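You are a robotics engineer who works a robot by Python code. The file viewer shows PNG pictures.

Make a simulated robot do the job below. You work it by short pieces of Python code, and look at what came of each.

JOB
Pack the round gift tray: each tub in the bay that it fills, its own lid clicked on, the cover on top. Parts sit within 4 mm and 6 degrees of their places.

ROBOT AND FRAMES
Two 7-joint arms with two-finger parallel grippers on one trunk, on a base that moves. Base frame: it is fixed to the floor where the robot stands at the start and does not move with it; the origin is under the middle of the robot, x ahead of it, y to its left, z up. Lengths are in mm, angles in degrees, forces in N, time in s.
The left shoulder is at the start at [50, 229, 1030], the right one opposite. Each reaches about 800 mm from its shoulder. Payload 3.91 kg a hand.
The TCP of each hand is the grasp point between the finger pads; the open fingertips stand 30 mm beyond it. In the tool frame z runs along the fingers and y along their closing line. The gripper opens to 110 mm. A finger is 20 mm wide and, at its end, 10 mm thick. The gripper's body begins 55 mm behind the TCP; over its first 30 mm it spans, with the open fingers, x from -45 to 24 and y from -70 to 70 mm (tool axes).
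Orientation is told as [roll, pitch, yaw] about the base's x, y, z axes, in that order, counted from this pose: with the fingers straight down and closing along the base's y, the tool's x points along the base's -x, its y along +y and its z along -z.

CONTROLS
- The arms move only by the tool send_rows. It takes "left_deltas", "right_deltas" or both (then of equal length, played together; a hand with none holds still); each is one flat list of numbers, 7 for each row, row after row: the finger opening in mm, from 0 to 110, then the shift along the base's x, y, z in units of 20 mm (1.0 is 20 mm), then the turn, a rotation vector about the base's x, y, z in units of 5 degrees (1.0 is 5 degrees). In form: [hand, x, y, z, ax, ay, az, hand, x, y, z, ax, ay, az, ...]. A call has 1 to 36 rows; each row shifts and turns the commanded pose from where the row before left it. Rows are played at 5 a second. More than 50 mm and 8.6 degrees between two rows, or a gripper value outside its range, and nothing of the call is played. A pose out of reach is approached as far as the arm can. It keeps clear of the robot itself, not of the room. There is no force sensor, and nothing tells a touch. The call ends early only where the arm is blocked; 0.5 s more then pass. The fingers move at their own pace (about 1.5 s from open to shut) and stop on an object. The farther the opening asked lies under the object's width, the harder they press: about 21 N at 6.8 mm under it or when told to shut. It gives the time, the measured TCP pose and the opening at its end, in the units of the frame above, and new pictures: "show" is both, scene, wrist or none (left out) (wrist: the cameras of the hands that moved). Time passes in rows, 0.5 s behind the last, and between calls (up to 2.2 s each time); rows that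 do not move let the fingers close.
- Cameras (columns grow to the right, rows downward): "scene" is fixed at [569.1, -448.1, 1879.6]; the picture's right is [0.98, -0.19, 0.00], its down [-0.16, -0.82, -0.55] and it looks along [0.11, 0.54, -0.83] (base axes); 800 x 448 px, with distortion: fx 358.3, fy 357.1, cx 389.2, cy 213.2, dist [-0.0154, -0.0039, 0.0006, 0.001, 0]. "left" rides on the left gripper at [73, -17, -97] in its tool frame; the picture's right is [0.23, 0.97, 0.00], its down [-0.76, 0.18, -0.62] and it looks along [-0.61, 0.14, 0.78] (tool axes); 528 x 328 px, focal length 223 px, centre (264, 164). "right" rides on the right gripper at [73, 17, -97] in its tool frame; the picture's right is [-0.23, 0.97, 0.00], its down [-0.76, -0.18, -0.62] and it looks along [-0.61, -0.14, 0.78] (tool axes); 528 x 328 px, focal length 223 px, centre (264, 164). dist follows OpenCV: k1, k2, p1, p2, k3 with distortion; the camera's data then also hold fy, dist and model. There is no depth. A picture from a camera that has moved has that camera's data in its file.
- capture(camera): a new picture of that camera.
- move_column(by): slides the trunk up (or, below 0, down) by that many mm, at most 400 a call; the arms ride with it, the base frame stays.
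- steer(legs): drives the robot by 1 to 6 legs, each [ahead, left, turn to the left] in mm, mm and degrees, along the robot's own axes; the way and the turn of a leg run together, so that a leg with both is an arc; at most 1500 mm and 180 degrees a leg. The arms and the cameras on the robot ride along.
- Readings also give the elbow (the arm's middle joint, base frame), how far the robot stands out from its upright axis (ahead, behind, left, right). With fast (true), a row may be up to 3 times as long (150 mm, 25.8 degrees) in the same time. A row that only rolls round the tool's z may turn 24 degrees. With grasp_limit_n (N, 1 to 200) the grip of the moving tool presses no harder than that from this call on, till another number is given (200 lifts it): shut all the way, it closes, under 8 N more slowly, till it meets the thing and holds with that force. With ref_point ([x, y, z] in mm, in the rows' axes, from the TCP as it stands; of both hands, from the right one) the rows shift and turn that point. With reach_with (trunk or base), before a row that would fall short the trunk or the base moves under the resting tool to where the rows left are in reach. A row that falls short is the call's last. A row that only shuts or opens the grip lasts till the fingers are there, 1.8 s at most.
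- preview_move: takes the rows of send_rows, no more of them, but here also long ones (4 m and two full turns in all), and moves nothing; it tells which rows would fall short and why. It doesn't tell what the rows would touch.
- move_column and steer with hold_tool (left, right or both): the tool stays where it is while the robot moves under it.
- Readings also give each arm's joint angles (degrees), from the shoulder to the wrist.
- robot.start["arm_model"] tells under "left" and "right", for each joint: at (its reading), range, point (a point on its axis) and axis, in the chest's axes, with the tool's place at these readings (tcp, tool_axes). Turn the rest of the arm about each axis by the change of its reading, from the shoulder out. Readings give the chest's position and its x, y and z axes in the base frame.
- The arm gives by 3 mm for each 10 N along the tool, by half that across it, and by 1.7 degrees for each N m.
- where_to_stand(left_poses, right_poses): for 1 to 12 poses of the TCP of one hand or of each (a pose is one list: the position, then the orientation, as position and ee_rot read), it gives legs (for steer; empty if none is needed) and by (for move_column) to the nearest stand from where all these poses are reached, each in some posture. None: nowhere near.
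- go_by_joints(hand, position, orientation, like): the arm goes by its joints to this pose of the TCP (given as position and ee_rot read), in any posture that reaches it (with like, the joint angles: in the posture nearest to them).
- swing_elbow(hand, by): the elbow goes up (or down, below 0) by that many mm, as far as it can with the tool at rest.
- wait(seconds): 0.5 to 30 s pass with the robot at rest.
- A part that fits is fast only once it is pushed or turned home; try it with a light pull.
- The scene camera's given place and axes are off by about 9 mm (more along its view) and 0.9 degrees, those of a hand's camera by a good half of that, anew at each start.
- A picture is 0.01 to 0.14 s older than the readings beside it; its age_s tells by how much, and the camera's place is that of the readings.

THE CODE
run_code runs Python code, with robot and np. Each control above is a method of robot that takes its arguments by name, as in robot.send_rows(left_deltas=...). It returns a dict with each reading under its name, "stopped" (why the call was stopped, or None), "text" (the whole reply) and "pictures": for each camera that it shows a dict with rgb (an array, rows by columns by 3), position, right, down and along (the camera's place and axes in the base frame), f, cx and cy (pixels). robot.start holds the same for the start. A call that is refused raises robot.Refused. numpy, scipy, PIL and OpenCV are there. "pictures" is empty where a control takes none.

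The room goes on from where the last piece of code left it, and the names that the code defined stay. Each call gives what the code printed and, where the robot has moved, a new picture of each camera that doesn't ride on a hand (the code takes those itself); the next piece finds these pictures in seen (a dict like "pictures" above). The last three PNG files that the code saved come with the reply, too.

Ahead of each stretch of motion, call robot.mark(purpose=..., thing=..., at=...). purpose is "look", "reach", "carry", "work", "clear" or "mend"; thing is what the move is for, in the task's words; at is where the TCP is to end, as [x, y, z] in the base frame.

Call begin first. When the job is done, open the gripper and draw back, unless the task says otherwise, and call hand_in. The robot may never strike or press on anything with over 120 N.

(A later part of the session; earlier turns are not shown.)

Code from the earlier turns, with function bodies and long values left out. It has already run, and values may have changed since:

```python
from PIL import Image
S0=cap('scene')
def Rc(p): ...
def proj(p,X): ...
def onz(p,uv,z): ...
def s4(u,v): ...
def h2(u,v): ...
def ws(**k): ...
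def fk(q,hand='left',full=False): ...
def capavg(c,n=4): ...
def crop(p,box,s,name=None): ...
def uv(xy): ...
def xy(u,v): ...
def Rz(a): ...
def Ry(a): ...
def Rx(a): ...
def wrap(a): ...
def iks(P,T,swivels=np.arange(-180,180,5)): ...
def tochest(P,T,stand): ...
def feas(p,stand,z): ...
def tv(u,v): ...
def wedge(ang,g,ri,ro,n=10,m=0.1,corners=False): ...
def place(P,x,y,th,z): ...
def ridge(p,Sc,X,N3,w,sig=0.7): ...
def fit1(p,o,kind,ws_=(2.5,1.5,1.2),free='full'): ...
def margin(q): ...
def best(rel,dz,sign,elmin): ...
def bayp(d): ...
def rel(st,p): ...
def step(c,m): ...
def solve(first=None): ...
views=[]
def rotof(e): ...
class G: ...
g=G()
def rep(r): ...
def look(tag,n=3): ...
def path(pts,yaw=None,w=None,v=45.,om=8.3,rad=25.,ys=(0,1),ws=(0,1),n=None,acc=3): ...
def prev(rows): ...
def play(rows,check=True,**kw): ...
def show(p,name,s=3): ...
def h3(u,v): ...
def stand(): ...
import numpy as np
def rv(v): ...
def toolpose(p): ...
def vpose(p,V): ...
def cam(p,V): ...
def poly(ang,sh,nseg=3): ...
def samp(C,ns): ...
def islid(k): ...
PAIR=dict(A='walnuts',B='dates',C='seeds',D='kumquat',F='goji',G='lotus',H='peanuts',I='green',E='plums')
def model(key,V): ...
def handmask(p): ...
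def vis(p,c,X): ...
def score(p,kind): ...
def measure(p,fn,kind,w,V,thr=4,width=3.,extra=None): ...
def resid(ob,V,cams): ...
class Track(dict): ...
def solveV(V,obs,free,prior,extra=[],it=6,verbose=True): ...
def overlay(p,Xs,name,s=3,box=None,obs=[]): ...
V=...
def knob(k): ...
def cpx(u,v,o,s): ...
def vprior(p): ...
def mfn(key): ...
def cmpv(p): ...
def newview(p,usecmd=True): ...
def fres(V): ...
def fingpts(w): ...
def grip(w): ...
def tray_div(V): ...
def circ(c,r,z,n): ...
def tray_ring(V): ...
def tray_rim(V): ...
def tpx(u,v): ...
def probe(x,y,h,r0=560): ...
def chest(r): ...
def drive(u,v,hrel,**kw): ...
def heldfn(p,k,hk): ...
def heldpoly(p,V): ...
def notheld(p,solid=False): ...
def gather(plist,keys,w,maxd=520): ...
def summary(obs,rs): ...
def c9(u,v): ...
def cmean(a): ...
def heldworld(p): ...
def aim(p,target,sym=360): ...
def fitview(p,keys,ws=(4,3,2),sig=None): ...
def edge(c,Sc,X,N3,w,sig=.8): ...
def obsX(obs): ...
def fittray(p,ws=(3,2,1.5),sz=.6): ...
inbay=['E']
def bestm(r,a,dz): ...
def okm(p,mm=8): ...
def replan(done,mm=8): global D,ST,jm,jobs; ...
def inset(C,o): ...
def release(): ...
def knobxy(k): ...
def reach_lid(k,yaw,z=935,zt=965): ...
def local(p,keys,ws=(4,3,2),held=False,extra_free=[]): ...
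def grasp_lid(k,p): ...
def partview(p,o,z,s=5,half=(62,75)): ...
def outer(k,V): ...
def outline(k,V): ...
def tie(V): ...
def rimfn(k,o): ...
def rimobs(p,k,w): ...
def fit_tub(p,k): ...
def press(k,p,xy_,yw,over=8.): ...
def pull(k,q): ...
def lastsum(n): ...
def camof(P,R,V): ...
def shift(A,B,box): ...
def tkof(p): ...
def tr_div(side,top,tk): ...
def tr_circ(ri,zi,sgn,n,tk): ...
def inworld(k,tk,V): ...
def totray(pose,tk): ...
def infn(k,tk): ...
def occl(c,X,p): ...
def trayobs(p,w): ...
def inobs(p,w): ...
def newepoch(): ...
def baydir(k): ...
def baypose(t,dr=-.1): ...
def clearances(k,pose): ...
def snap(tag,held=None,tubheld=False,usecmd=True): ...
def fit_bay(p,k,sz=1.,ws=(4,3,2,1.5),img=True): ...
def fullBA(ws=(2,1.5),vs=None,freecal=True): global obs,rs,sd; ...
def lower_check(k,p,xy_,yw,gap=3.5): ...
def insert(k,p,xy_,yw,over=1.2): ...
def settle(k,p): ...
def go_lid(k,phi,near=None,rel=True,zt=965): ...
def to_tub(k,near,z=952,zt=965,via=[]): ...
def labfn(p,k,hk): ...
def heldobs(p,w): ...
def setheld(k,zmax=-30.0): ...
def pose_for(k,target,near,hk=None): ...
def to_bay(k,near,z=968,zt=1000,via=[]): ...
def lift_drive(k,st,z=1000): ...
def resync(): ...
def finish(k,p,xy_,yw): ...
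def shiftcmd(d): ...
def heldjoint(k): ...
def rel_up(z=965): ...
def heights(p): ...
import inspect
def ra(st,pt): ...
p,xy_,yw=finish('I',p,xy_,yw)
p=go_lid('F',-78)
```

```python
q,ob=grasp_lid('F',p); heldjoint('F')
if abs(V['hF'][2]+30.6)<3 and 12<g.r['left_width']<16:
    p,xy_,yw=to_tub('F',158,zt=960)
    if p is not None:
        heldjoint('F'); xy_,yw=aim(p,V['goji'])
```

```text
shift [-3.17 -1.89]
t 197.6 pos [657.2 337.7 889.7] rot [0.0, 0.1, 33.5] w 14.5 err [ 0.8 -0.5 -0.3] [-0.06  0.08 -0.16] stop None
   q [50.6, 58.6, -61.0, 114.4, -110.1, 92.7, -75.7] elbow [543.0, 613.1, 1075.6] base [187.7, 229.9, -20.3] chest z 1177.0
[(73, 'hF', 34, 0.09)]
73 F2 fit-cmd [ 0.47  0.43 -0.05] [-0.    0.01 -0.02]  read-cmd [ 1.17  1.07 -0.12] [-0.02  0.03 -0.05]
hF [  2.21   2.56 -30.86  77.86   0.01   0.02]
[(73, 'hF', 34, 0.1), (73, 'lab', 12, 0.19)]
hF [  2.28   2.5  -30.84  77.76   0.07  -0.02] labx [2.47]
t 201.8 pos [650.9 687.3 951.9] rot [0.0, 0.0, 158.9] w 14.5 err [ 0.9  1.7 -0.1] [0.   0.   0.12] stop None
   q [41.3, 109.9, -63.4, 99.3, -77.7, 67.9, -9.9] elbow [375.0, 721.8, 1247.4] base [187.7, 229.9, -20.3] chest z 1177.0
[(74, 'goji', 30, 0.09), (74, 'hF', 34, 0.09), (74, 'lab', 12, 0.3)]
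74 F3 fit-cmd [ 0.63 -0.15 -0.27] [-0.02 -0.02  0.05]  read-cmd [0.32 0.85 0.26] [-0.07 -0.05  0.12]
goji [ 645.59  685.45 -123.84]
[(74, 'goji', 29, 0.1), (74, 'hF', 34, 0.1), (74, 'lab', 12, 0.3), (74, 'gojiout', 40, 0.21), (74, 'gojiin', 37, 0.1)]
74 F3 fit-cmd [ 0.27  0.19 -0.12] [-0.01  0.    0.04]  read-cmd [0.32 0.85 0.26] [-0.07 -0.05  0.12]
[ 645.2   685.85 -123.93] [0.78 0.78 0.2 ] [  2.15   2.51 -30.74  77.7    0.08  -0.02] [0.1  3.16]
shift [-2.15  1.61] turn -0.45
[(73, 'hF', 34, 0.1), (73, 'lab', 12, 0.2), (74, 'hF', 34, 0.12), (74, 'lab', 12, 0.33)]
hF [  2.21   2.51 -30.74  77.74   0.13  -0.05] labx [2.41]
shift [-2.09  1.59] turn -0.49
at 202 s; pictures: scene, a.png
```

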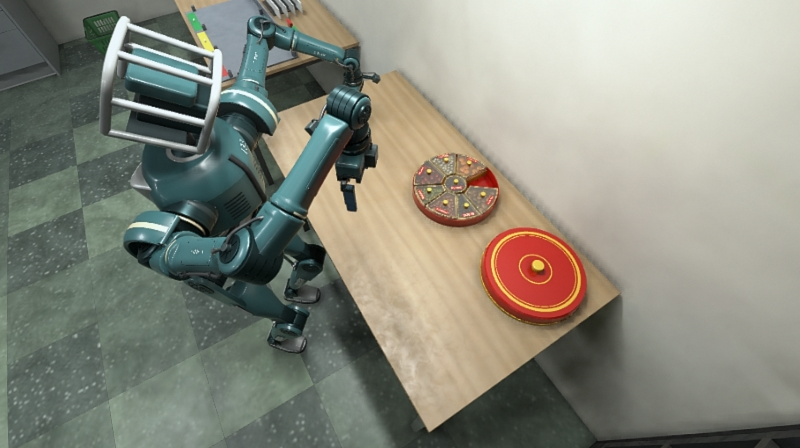

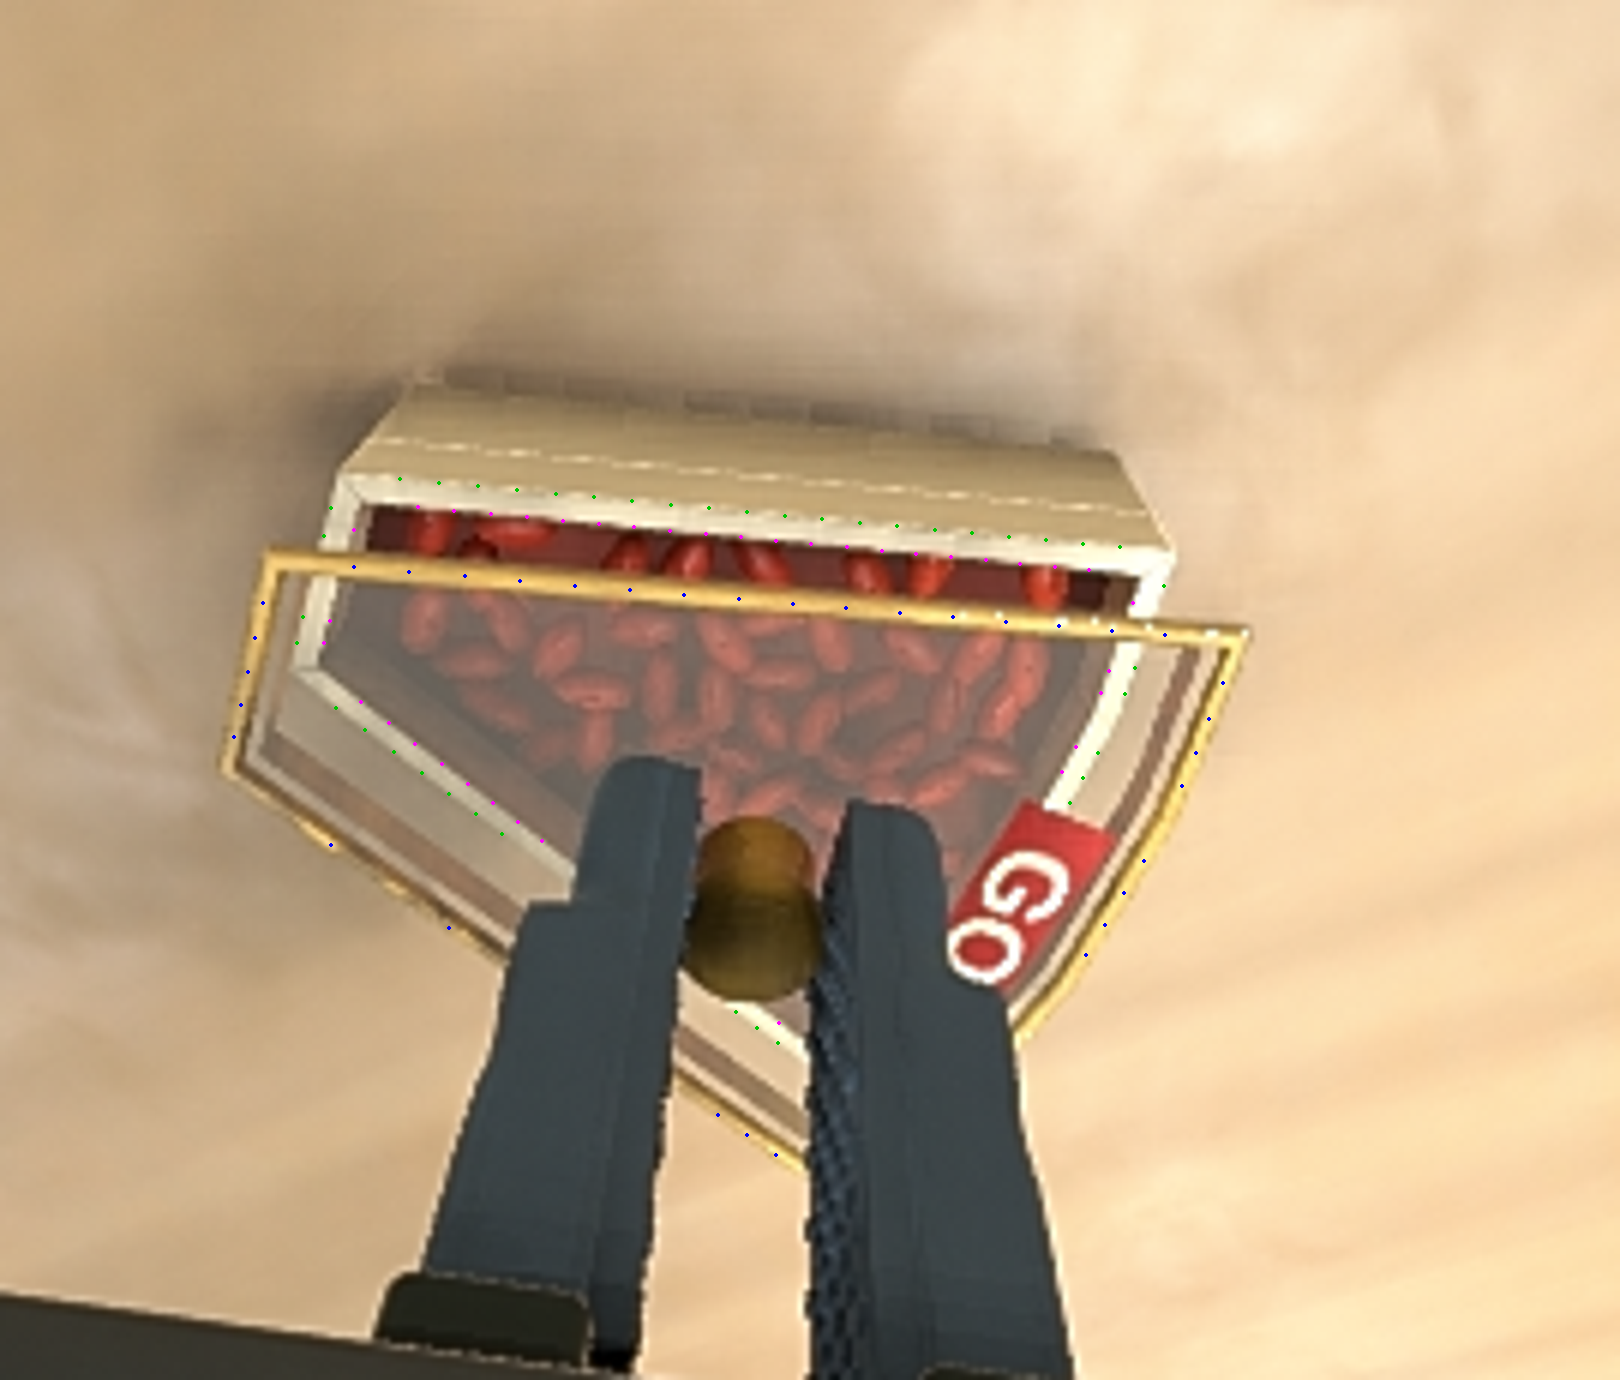

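```python
q=press('F',p,xy_,yw)
```

```text
t 203.7 pos [650.2 687.5 924.2] rot [-0.2, 0.4, 158.4] w 14.6 err [2.3 0.3 6.3] [ 0.04 -0.45  0.11] stop None
   q [39.9, 108.3, -66.4, 98.8, -78.9, 63.3, -10.1] elbow [378.8, 718.9, 1246.0] base [187.6, 229.9, -20.3] chest z 1176.4
[]
75 F4 fit-cmd [1.06 0.2  7.27] [ 0.06 -0.42  0.1 ]  read-cmd [1.06 0.2  7.27] [ 0.06 -0.42  0.1 ]
lid at [646.22 685.9  894.37] -123.86 tub was [ 645.2   685.85 -123.93]
at 204 s; pictures: scene, a.png
```

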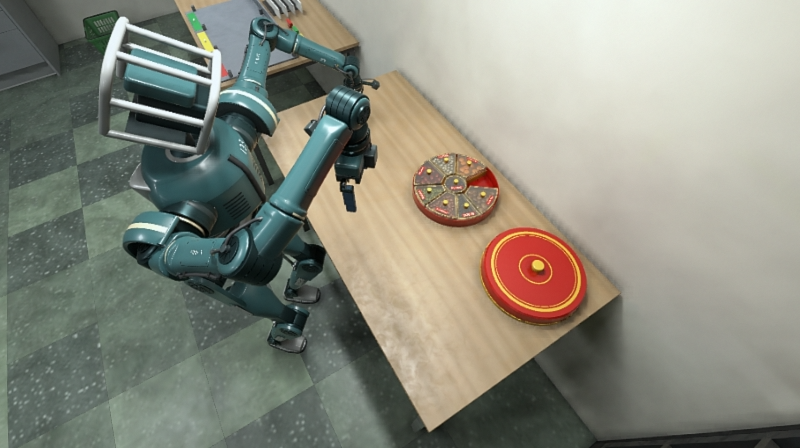

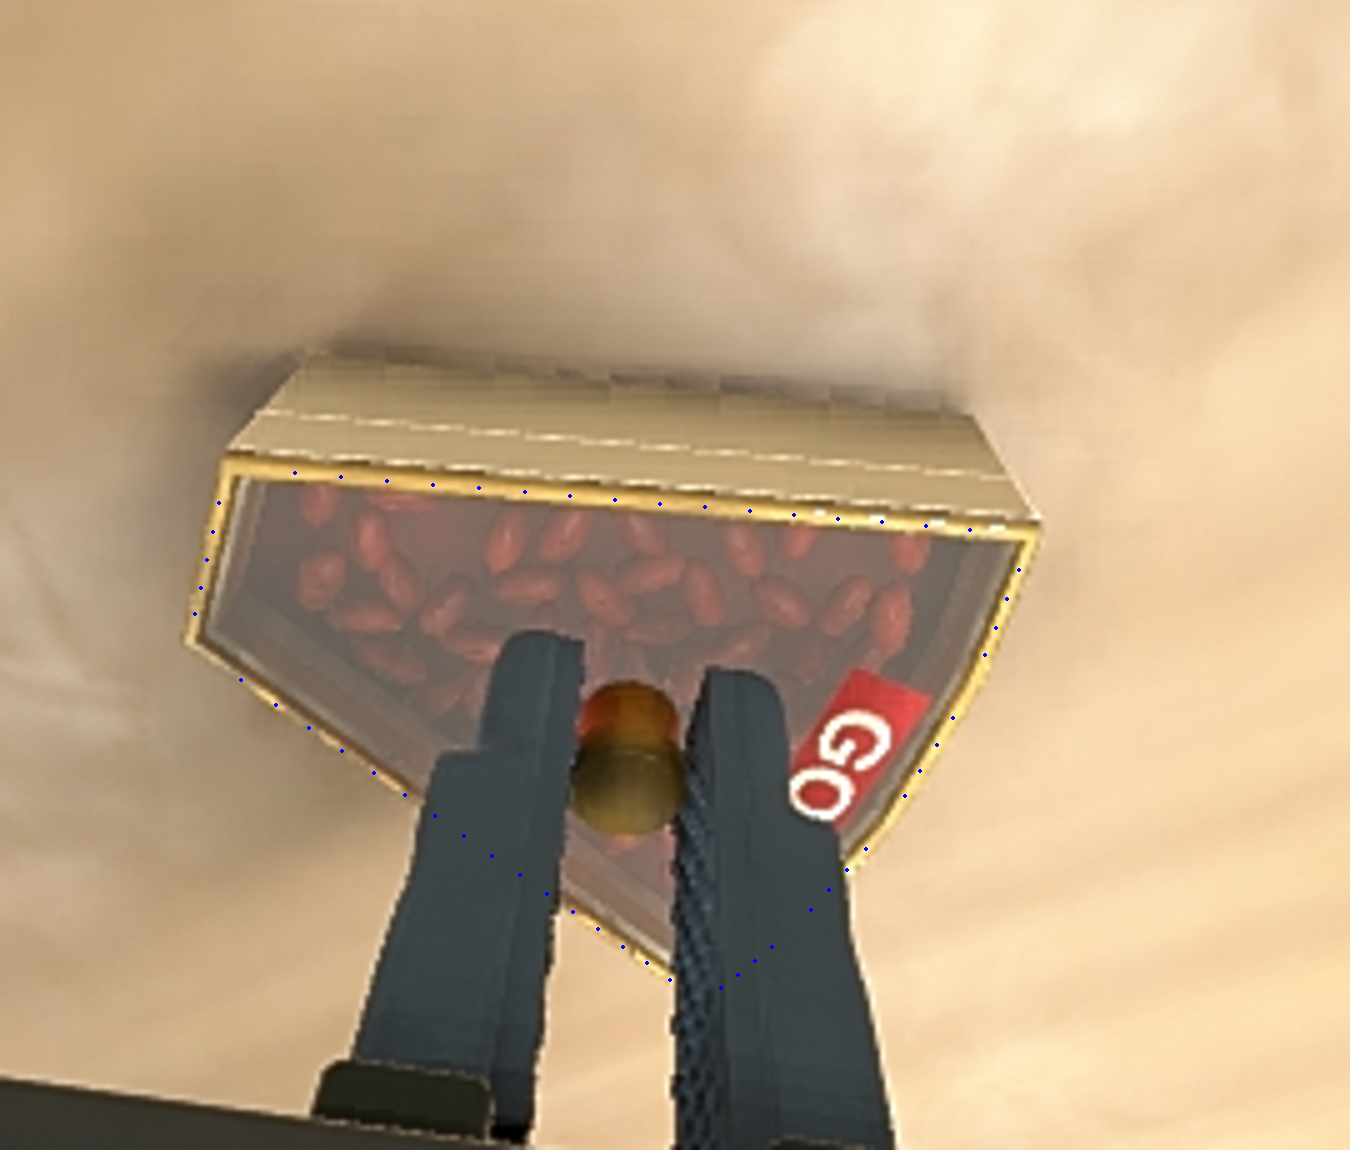

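```python
p=pull('F',q)
```

```text
t 204.9 pos [649.9 687.  954.8] rot [-0.1, 0.1, 158.3] w 14.5 err [ 2.  -0.2 -0.2] [ 0.06 -0.13  0.01] stop None
   q [40.7, 110.7, -63.1, 99.9, -77.2, 67.6, -10.5] elbow [370.9, 722.2, 1255.6] base [187.7, 229.9, -20.3] chest z 1177.2
held now [  2.19   2.56 -30.26  77.66   0.07  -0.07] was [  2.21   2.51 -30.74  77.74   0.13  -0.05]
at 205 s; pictures: scene, a.png
```

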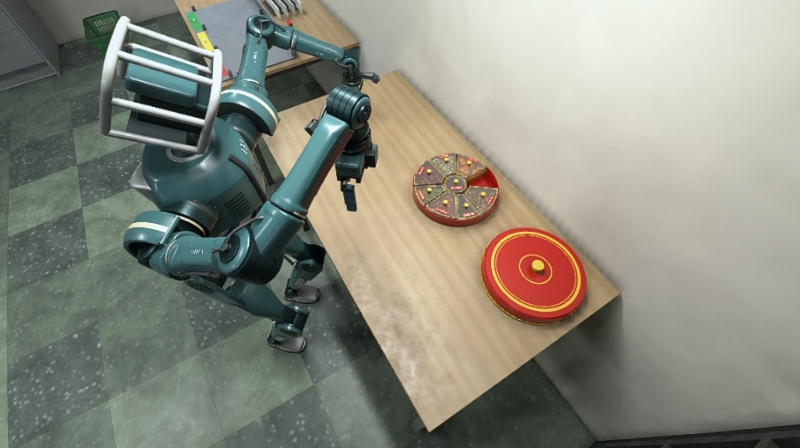

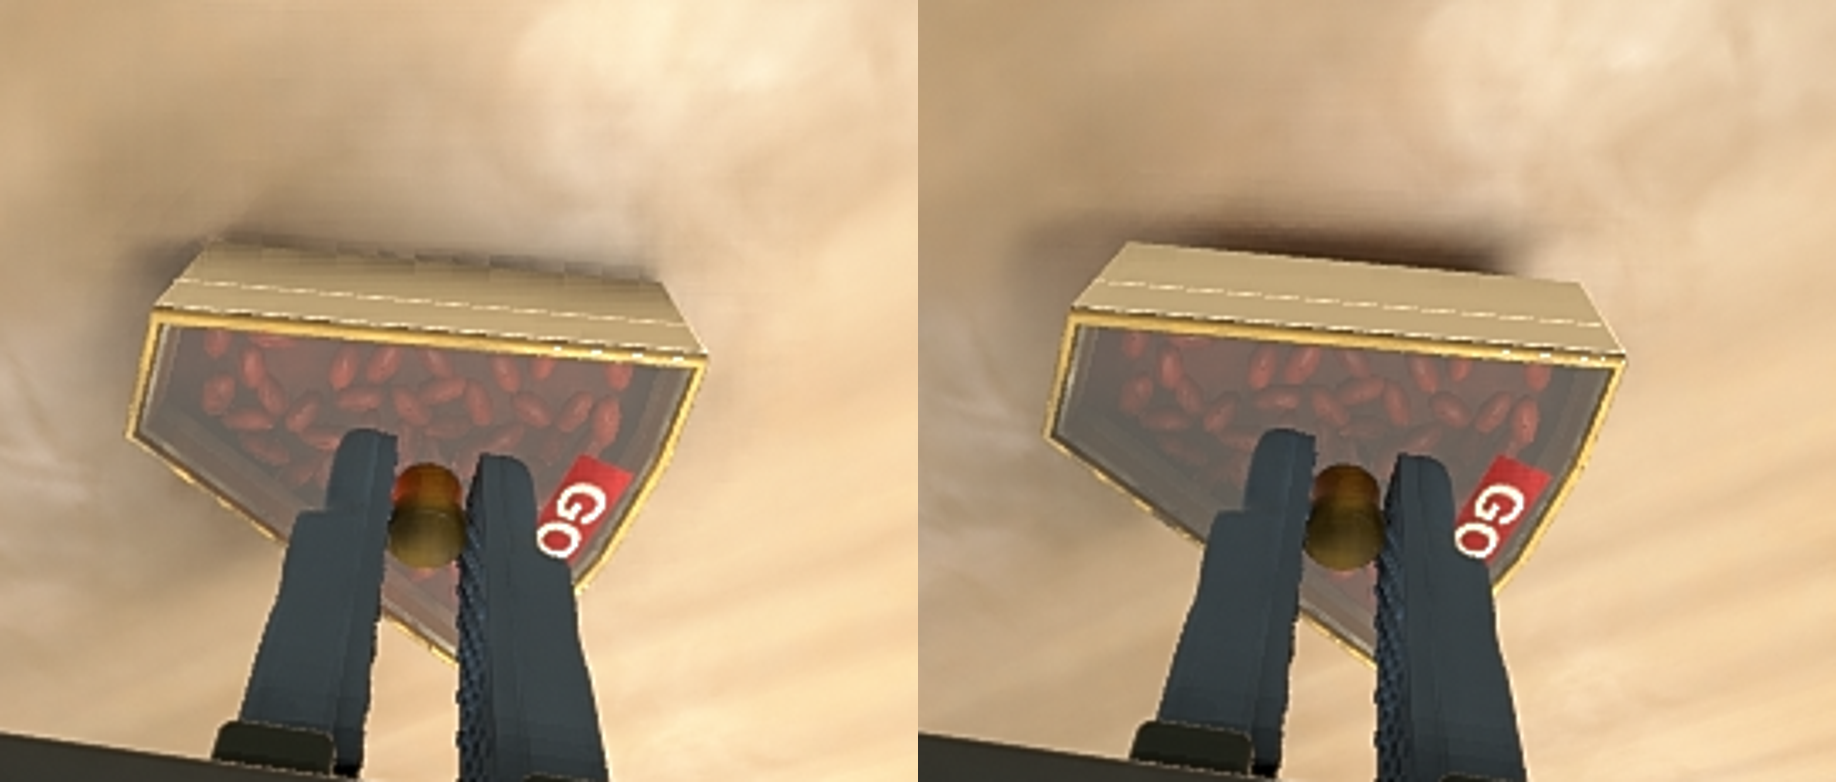

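```python
setheld('F',-29.8)
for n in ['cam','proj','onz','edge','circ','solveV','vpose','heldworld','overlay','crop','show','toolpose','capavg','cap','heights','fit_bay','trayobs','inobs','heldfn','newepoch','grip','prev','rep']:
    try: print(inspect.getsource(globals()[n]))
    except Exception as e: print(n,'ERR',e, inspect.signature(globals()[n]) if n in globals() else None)
```

```text
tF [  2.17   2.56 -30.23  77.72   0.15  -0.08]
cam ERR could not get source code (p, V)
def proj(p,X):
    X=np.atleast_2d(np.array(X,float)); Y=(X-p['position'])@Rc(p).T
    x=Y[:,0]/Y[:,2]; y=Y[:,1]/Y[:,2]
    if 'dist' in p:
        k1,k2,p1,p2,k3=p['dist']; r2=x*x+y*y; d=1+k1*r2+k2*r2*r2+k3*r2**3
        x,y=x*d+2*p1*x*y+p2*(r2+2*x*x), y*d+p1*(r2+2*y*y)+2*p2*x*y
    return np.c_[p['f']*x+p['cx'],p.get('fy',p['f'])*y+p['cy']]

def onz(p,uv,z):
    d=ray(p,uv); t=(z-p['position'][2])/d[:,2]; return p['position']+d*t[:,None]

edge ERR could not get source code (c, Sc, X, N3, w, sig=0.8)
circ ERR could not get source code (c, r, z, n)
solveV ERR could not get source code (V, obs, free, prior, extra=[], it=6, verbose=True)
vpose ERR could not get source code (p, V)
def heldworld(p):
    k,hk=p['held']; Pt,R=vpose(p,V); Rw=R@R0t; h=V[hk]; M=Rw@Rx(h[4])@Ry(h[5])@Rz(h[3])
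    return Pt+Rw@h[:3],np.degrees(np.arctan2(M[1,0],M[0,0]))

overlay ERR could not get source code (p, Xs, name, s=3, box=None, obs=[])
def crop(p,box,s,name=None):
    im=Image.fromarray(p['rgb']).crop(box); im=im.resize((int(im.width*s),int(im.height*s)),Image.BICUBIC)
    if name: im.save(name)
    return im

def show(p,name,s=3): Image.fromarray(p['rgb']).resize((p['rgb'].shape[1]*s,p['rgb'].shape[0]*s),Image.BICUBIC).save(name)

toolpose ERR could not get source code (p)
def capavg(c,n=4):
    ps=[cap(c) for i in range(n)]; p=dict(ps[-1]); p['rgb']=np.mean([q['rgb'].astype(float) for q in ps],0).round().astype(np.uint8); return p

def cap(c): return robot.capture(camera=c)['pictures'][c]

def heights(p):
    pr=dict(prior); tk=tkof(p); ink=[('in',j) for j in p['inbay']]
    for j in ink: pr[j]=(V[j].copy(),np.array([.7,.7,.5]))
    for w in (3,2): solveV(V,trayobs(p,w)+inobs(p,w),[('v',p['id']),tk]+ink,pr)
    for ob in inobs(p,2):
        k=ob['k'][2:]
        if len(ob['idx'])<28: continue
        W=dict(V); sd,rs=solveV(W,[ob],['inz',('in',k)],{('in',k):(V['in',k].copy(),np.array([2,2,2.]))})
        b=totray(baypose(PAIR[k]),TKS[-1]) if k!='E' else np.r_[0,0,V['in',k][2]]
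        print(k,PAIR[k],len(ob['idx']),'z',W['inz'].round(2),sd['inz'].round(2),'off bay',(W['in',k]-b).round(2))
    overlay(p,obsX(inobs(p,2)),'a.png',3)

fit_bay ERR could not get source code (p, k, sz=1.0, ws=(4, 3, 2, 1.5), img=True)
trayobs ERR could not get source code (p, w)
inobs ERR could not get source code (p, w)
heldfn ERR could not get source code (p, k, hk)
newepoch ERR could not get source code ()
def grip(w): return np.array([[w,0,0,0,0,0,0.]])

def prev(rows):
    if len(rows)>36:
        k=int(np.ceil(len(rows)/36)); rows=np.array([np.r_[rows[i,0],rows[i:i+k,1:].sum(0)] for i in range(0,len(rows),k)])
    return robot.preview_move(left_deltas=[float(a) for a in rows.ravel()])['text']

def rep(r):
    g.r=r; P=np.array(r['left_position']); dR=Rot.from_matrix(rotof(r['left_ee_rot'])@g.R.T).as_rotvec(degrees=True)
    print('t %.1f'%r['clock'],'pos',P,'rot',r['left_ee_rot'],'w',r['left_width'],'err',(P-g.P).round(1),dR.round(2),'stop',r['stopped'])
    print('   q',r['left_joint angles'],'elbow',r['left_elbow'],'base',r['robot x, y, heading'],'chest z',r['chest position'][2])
at 205 s; pictures: none, as the robot has not moved
```

```python
print([k for k in V if not (isinstance(k,tuple) and k[0]=='v')])
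for k in V:
    if isinstance(k,str) and k not in PAIR and k not in PAIR.values() and k[0] not in 'ht': print(k,np.round(V[k],2))
print(V['tr'],V['tray'])
print([(q['id'],q.get('tag'),q.get('name')) for q in views])
print([k for k in views[-1]], [k for k in S0] if isinstance(S0,dict) else type(S0))
```

```text
['mount', 'scene', 'lid', 'tub', 'rad', 'knob', ('ang', 'seeds'), ('ang', 'green'), ('ang', 'goji'), ('ang', 'lotus'), ('ang', 'peanuts'), ('ang', 'kumquat'), ('ang', 'walnuts'), ('ang', 'dates'), 'kumquat', 'peanuts', 'goji', 'dates', 'green', 'walnuts', 'lotus', 'seeds', 'A', 'B', 'C', 'D', 'F', 'G', 'H', 'I', 'E', 'plums', 'fing', 'tray', 'div', 'trs', 'hE', 'tr', ('in', 'E'), 'inz', 'shape', 'hB', 'rimo', 'tB', 'intr', ('tray', 0), ('tray', 1), ('tray', 2), ('tray', 3), ('in', 'B'), ('tray', 4), 'hA', 'lab', ('labx', 'A'), ('labx', 'B'), ('labx', 'C'), ('labx', 'D'), ('labx', 'F'), ('labx', 'G'), ('labx', 'H'), ('labx', 'I'), 'tA', ('tray', 5), ('in', 'A'), ('tray', 6), 'hC', 'tC', ('tray', 7), ('in', 'C'), ('tray', 8), 'hH', 'tH', ('tray', 9), ('in', 'H'), ('tray', 10), 'hG', 'tG', ('tray', 11), ('in', 'G'), ('tray', 12), 'hD', 'tD', ('tray', 13), ('in', 'D'), ('tray', 14), 'hI', 'tI', ('tray', 15), ('in', 'I'), ('tray', 16), 'hF', 'tF']
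mount [ 7.27  5.37  0.09 -0.09  0.23 -0.36]
scene [-3.66 -6.   -8.07 -0.32  0.06  0.26]
lid [  1.17  51.24 146.56 858.75]
rad [38.89 37.36]
knob [ -3.57 873.08]
fing [ 1.41  0.41 -0.46]
div [-151.5  -104.63  -71.66  -18.2    21.83   72.01  115.43  171.96]
inz [899.65]
shape [  2.32  44.37 144.74  -0.01]
rimo [0.1  3.16]
intr [0. 0. 0. 0.]
lab [18.14 30.05 20.98  0.12]
[880.07232766   1.44106824  39.8990781   42.54344214 149.49570261
 890.16169236 855.98266916 851.70222522] [939.19259618 270.30545726  -0.08857029]
[(0, 'start', None), (1, 'E1', None), (2, 'E2', None), (3, 'E3', None), (4, 'E4', None), (5, 'E5', None), (6, 'E6', None), (7, 'E7', None), (8, 'E8', None), (9, 'E9', None), (10, 'E10', None), (11, 'E11', None), (12, 'E12', None), (13, 'E13', None), (14, 'B1', None), (15, 'B2', None), (16, 'B3', None), (17, 'B4', None), (18, 'B5', None), (19, 'B6', None), (20, 'B7', None), (21, 'B8', None), (22, 'A1', None), (23, 'A2', None), (24, 'A3', None), (25, 'A4', None), (26, 'A5', None), (27, 'A6', None), (28, 'A7', None), (29, 'A8', None), (30, 'C1', None), (31, 'C2', None), (32, 'C3', None), (33, 'C4', None), (34, 'C5', None), (35, 'C6', None), (36, 'C7', None), (37, 'C8', None), (38, 'H1', None), (39, 'H2', None), (40, 'H3', None), (41, 'H4', None), (42, 'H5', None), (43, 'H6', None), (44, 'H7', None), (45, 'H8', None), (46, 'H9', None), (47, 'G0', None), (48, 'G1', None), (49, 'G2', None), (50, 'G3', None), (51, 'G4', None), (52, 'G5', None), (53, 'G6', None), (54, 'G7', None), (55, 'G8', None), (56, 'D1', None), (57, 'D2', None), (58, 'D3', None), (59, 'D4', None), (60, 'D5', None), (61, 'D6', None), (62, 'D7', None), (63, 'D8', None), (64, 'I1', None), (65, 'I2', None), (66, 'I3', None), (67, 'I4', None), (68, 'I5', None), (69, 'I6', None), (70, 'I7', None), (71, 'I8',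 None), (72, 'F1', None), (73, 'F2', None), (74, 'F3', None), (75, 'F4', None), (76, 'F5', None)]
['position', 'right', 'down', 'along', 'f', 'cx', 'cy', 'age_s', 'rgb', 'tag', 'P', 'R', 'cP', 'cR', 'w', 'id', 'tp', 'present', 'held', 'tubheld', 'inbay', 'tk', 'mask', ('sc', 'gold')] ['position', 'right', 'down', 'along', 'f', 'cx', 'cy', 'fy', 'dist', 'model', 'age_s', 'rgb', 'mask', ('sc', 'gold'), ('sc', 'white'), ('sc', 'G'), ('sc', 'Rr')]
at 205 s; pictures: none, as the robot has not moved
```

```python
SC=capavg('scene',6)
crop(SC,(400,140,610,335),7,'a.png')
cv=np.array([1085,-80,900.])
cand=[]
for q in views:
    if 'rgb' not in q or q['rgb'].shape[0]!=328: continue
    c=cam(q,V); X=np.array([[1085+160*np.cos(a),-80+160*np.sin(a),870] for a in np.linspace(0,6.28,60)])
    Y=(X-c['position'])@Rc(c).T; u=proj(c,X); ok=(Y[:,2]>30)&(u[:,0]>0)&(u[:,0]<528)&(u[:,1]>0)&(u[:,1]<205+u[:,0]*.1)
    if ok.sum()>3: cand.append((q['id'],q['tag'],int(ok.sum())))
print(cand)
```

```text
[(6, 'E6', 9), (7, 'E7', 18), (8, 'E8', 14), (9, 'E9', 14), (10, 'E10', 20), (14, 'B1', 14), (15, 'B2', 10), (19, 'B6', 10), (20, 'B7', 8), (21, 'B8', 5), (27, 'A6', 6), (28, 'A7', 6), (29, 'A8', 4), (35, 'C6', 19), (36, 'C7', 16), (37, 'C8', 10), (69, 'I6', 8), (70, 'I7', 6)]
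at 205 s; pictures: a.png
```

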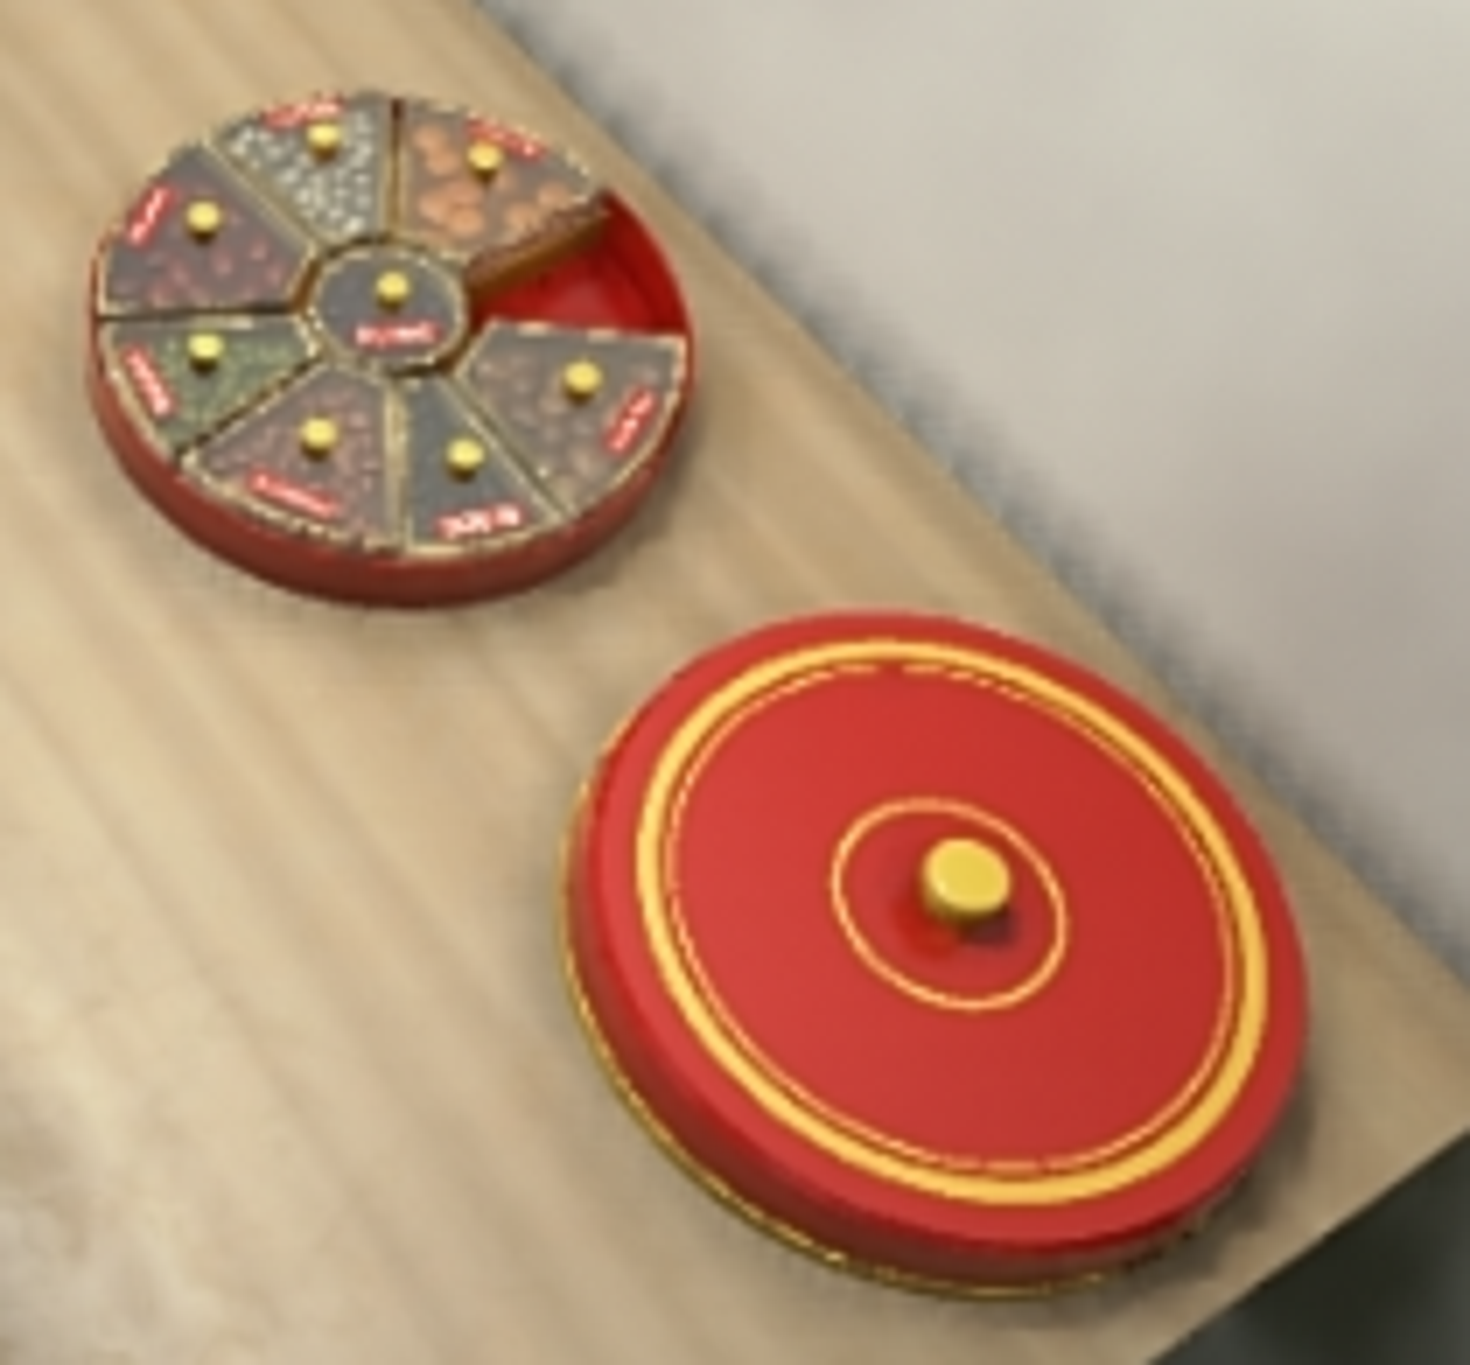

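```python
ids=[7,10,35,14]
im=Image.new('RGB',(528*2*2,328*2*2))
for i,j in enumerate(ids):
    q=[v for v in views if v['id']==j][0]
    im.paste(Image.fromarray(q['rgb']).resize((1056,656),Image.BICUBIC),((i%2)*1056,(i//2)*656))
im.save('a.png')
import dis,io
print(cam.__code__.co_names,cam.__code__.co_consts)
print(cam(S0,V)['position'],S0['position'])
```

```text
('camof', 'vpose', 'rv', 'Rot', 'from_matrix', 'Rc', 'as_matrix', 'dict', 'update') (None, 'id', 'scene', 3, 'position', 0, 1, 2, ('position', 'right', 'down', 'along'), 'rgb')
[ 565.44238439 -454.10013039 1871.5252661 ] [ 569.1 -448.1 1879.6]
at 205 s; pictures: none, as the robot has not moved
```

```python
im.save('b.png'); print(im.size)
```

```text
(2112, 1312)
at 205 s; pictures: none, as the robot has not moved
```

```python
im.resize((1848,1148),Image.LANCZOS).save('a.png')
```

```text
at 205 s; pictures: a.png
```

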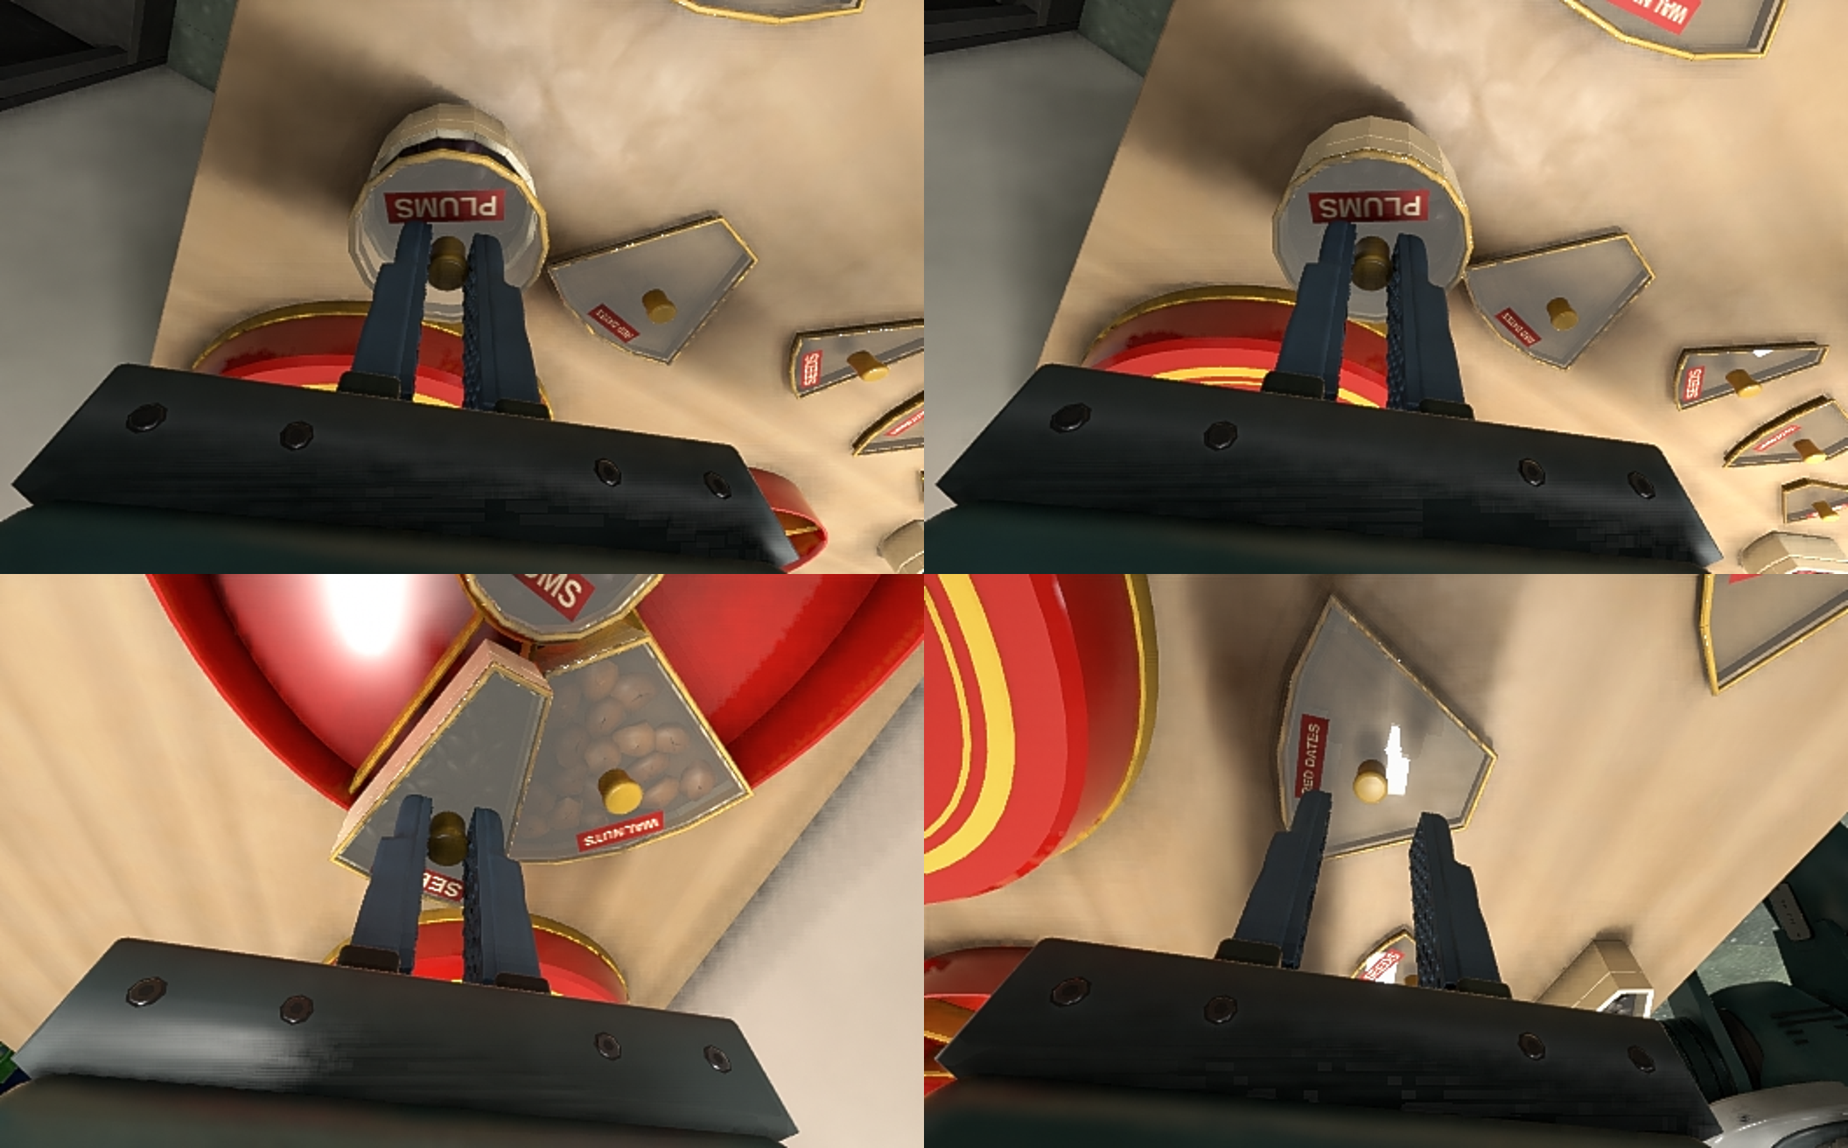

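```python
from scipy.optimize import least_squares
from scipy.ndimage import map_coordinates, gaussian_filter1d
from PIL import ImageDraw
byid={v['id']:v for v in views}
cS=cam(SC,V)
def s7(a): a=np.array(a,float); return np.array([400,140])+(a+.5)/7-.5
def m175(a,off): return (np.array(a,float)-off+.5)/1.75-.5
picks=[(cS,'bo',s7([(637,860),(880,640),(1268,985),(1030,1205)])),(cS,'small',s7([(833,880),(1065,925),(925,802),(975,1007)])),(cS,'rim',s7([(560,900),(1000,1300),(700,1195)])),
 (cam(byid[14],V),'bo',m175([(1015,750),(965,575),(925,868)],(924,574))),(cam(byid[14],V),'rim',m175([(1158,680),(1120,800),(1148,575)],(924,574))),
 (cam(byid[10],V),'rim',m175([(1240,286),(1110,330)],(924,0))),(cam(byid[10],V),'bo',m175([(1240,365)],(924,0))),(cam(byid[35],V),'rim',m175([(470,908),(600,957)],(0,574)))]
def res(x):
    r=[]
    for c,k,u in picks:
        z={'bo':x[2],'small':x[2],'rim':852}[k]; R={'bo':x[3],'small':x[4],'rim':x[5]}[k]
        r+=list(np.linalg.norm(onz(c,u,z)[:,:2]-x[:2],axis=1)-R)
    return r
s=least_squares(res,[1085,-80,900,130,45,160]); print(s.x.round(1),np.round(s.fun,1))
x0=s.x
for z in (915,925,935,945): print(z,onz(cS,s7([(967,875),(925,875),(1011,885)]),z).round(1).tolist())
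c=cam(byid[14],V)
print([np.linalg.norm(onz(c,m175([a],(924,574)),x0[2])[0,:2]-x0[:2]).round(1) for a in [(968,750),(988,750),(1015,750),(1068,760),(1088,770)]])
```

```text
[1077.6  -88.2  900.   130.3   47.9  153.9] [-0.5  0.4  1.4  0.5 -0.7  1.2  0.4 -0.9 -1.4  0.2  2.6  0.2 -1.4 -2.6
  0.7  0.1  0.9 -0.9 -3.6  1.9  4.2 -2.7]
915 [[1083.7, -83.2, 915.0], [1066.3, -79.8, 915.0], [1099.9, -91.1, 915.0]]
925 [[1078.3, -87.1, 925.0], [1061.0, -83.8, 925.0], [1094.4, -94.9, 925.0]]
935 [[1072.8, -91.0, 935.0], [1055.8, -87.7, 935.0], [1088.8, -98.7, 935.0]]
945 [[1067.4, -94.8, 945.0], [1050.6, -91.6, 945.0], [1083.2, -102.5, 945.0]]
[np.float64(116.8), np.float64(122.6), np.float64(130.6), np.float64(146.8), np.float64(153.3)]
at 205 s; pictures: none, as the robot has not moved
```

```python
print(views[-1]['mask'].dtype,views[-1]['mask'].mean(),views[-1]['mask'][320,260],views[-1]['mask'][5,5])
t,yw=pose_for('F',baypose('goji'),284,'tF'); print(t,yw,uv(t),uv([1077.6,-88.2]))
for st in [(272,-90,-85),(272,-120,-85),(272,-120,-78),(272,-90,-78),(272,-105,-80),(264,-180,-70),(264,-150,-70),(268,-140,-74),(272,-60,-85)]:
    print(st,'bay',ra(st,t),'cover',ra(st,[1077.6,-88.2]),'tray',ra(st,V['tray']))
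print([(v['tag'],np.round(v['cP']).tolist()) for v in views if v['tag'] in ('E7','E12','B6','A6','C6')])
```

```text
uint8 0.32782474131559497 1 0
[1041.03954644  274.95654426] 284.0071124094632 [1072.63229693  -93.93824606] [ 984.01643206 -448.00966668]
(272, -90, -85) bay (569, 88) cover (581, 51) tray (474, 92)
(272, -120, -85) bay (571, 91) cover (565, 53) tray (479, 95)
(272, -120, -78) bay (567, 81) cover (579, 44) tray (472, 85)
(272, -90, -78) bay (566, 78) cover (596, 41) tray (470, 81)
(272, -105, -80) bay (567, 82) cover (583, 45) tray (472, 86)
(264, -180, -70) bay (579, 75) cover (572, 38) tray (486, 80)
(264, -150, -70) bay (577, 72) cover (589, 36) tray (482, 77)
(268, -140, -74) bay (572, 77) cover (580, 40) tray (477, 81)
(272, -60, -85) bay (568, 85) cover (599, 48) tray (471, 88)
[('E7', [881.0, -234.0, 948.0]), ('E12', [945.0, 269.0, 961.0]), ('B6', [865.0, 329.0, 968.0]), ('A6', [1014.0, 199.0, 968.0]), ('C6', [944.0, 169.0, 968.0])]
at 205 s; pictures: none, as the robot has not moved
```

```python
lift_drive('F',(272,-125,-80),z=1003)
print(ra((*uv(chest(g.r)[0]),chest(g.r)[1]-19.8),t))
p=to_bay('F',284,z=972)
if p is not None: xy_,yw=fit_bay(p,'F',ws=(5,4,3,2,1.5))
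```

```text
t 205.9 pos [ 649.5  689.4 1003.7] rot [-0.1, 0.2, 158.4] w 14.5 err [1.6 2.2 0.7] [ 0.02 -0.22  0.11] stop None
   q [41.9, 113.6, -57.0, 99.9, -74.5, 74.9, -11.6] elbow [360.2, 721.2, 1264.4] base [187.7, 229.9, -20.3] chest z 1177.2
leg [ 249.  -127.7  -39.8] max u on the way 290
arc bulges toward the table; not driven
resync [0.67 0.65 0.25]
(737, 9)
NOT PLAYED: left hand would fall short: row 13, 14, 15, 16, 17, 18 (row 13: the arm is stretched; short by 11.0 mm and 2.0 degrees; no clear posture reaches the last pose from here; it does with the base 200.0 mm ahead and 0.0 to the left; with reach_with the robot looks for a place from which the rows are in reach)
at 206 s; pictures: scene
```

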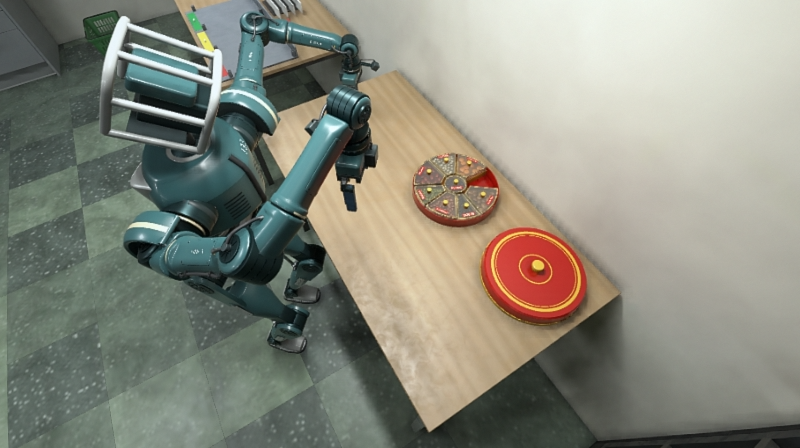

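```python
def drive2(sts):
    c0,h0=chest(g.r); c=c0[:2].copy(); h=h0; legs=[]; us=[]
    for (u,v,hrel) in sts:
        t=xy(u,v); th=wrap(hrel+19.8-h); d=Rz(-h)[:2,:2]@(t-c); a=np.radians(th)
        Mf=lambda b: np.array([[np.sin(b),-(1-np.cos(b))],[1-np.cos(b),np.sin(b)]])/a
        leg=np.r_[np.linalg.solve(Mf(a),d),th]; legs.append([float(x) for x in leg])
        us+=[(round(uv(c+Rz(h)[:2,:2]@Mf(a*s)@leg[:2])[0]),round(h+th*s-19.8)) for s in np.linspace(0,1,6)[1:]]
        c=np.array(t[:2]); h+=th
    print(np.round(legs,1),us)
    if any(u>(273 if hh<=-74 else 265 if hh<=-66 else 260) for u,hh in us): print('too near'); return False
    r=robot.steer(legs=legs); c1,h1=chest(r); Rd=Rz(h1-h0)
    g.P=c1+Rd@(g.P-c0); g.R=Rd@g.R; g.yaw+=wrap(h1-h0)
    rep(r); print('   stand',uv(c1).round(1),round(h1-19.8,2),'stands out',r['stands out'])
    if r['stopped']: print(r['text']); return False
    return True
b=baypose('goji'); robot.mark(purpose='carry',thing='goji tub with its lid',at=[b[0],b[1],930])
if drive2([(250,20,-64),(272,-125,-80)]):
    resync(); print(ra((*uv(chest(g.r)[0]),chest(g.r)[1]-19.8),t))
    p=to_bay('F',284,z=972)
    if p is not None: xy_,yw=fit_bay(p,'F',ws=(5,4,3,2,1.5))
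```

```text
[[ 97.  -86.8 -23.8]
 [145.2 -24.  -16. ]] [(261, -45), (262, -50), (260, -54), (256, -59), (250, -64), (258, -67), (264, -70), (268, -74), (271, -77), (272, -80)]
too near
at 206 s; pictures: none, as the robot has not moved
```

```python
if drive2([(243,20,-64),(271,-125,-80)]):
    resync(); print(ra((*uv(chest(g.r)[0]),chest(g.r)[1]-19.8),t))
    p=to_bay('F',284,z=972)
    if p is not None: xy_,yw=fit_bay(p,'F',ws=(5,4,3,2,1.5))
```

```text
[[ 92.7 -92.4 -23.8]
 [147.  -18.2 -16. ]] [(260, -45), (259, -50), (256, -54), (250, -59), (243, -64), (252, -67), (259, -70), (265, -74), (269, -77), (271, -80)]
t 208.9 pos [ 943.    39.7 1002.9] rot [-0.1, 0.1, 118.9] w 14.5 err [ 2.8 -3.  -0.3] [-0.04 -0.14  0.02] stop None
   q [41.8, 113.4, -56.9, 99.8, -74.6, 75.0, -11.6] elbow [741.1, 249.7, 1261.5] base [297.2, -24.7, -59.9] chest z 1177.2
   stand [ 270.7 -122.4] -79.61 stands out [485.0, 295.0, 648.0, 343.0]
resync [ 1.67 -1.59 -0.  ]
(569, 83)
t 214.6 pos [1043.8  270.6  971.8] rot [0.0, 0.1, -76.1] w 14.5 err [ 2.8 -4.4 -0.2] [ 0.1   0.02 -0.11] stop None
   q [29.8, 109.2, -77.1, 49.8, -45.3, 70.0, 98.5] elbow [761.8, 231.6, 1250.3] base [297.3, -25.0, -59.9] chest z 1176.4
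[(77, 'wT', 6, 0.3), (77, 'inE', 38, 0.2), (77, 'inA', 23, 0.1), (77, 'inC', 53, 0.1), (77, 'inH', 36, 0.1), (77, 'inD', 23, 0.09), (77, 'inI', 12, 0.1), (77, 'tF', 37, 0.11), (77, 'lab', 12, 0.2)]
77 F6 fit-cmd [ 1.45 -2.16 -0.53] [-0.04  0.1   0.03]  read-cmd [ 3.33 -3.96  0.24] [ 0.1   0.01 -0.09]
tray [938.88 271.92  -0.19] held [  2.13   2.54 -30.25  77.7    0.18  -0.11]
lid at [1045.41  271.33  941.21] 1.74 bay [1043.73  274.88    1.62] {'left': array([4.88, 4.67]), 'right': array([-1.91, -2.11]), 'wall': array([ 0.75, -0.08, -0.76, -1.39, -1.73])}
shift [-1.67  3.56] turn -0.12
at 215 s; pictures: scene, a.png
```

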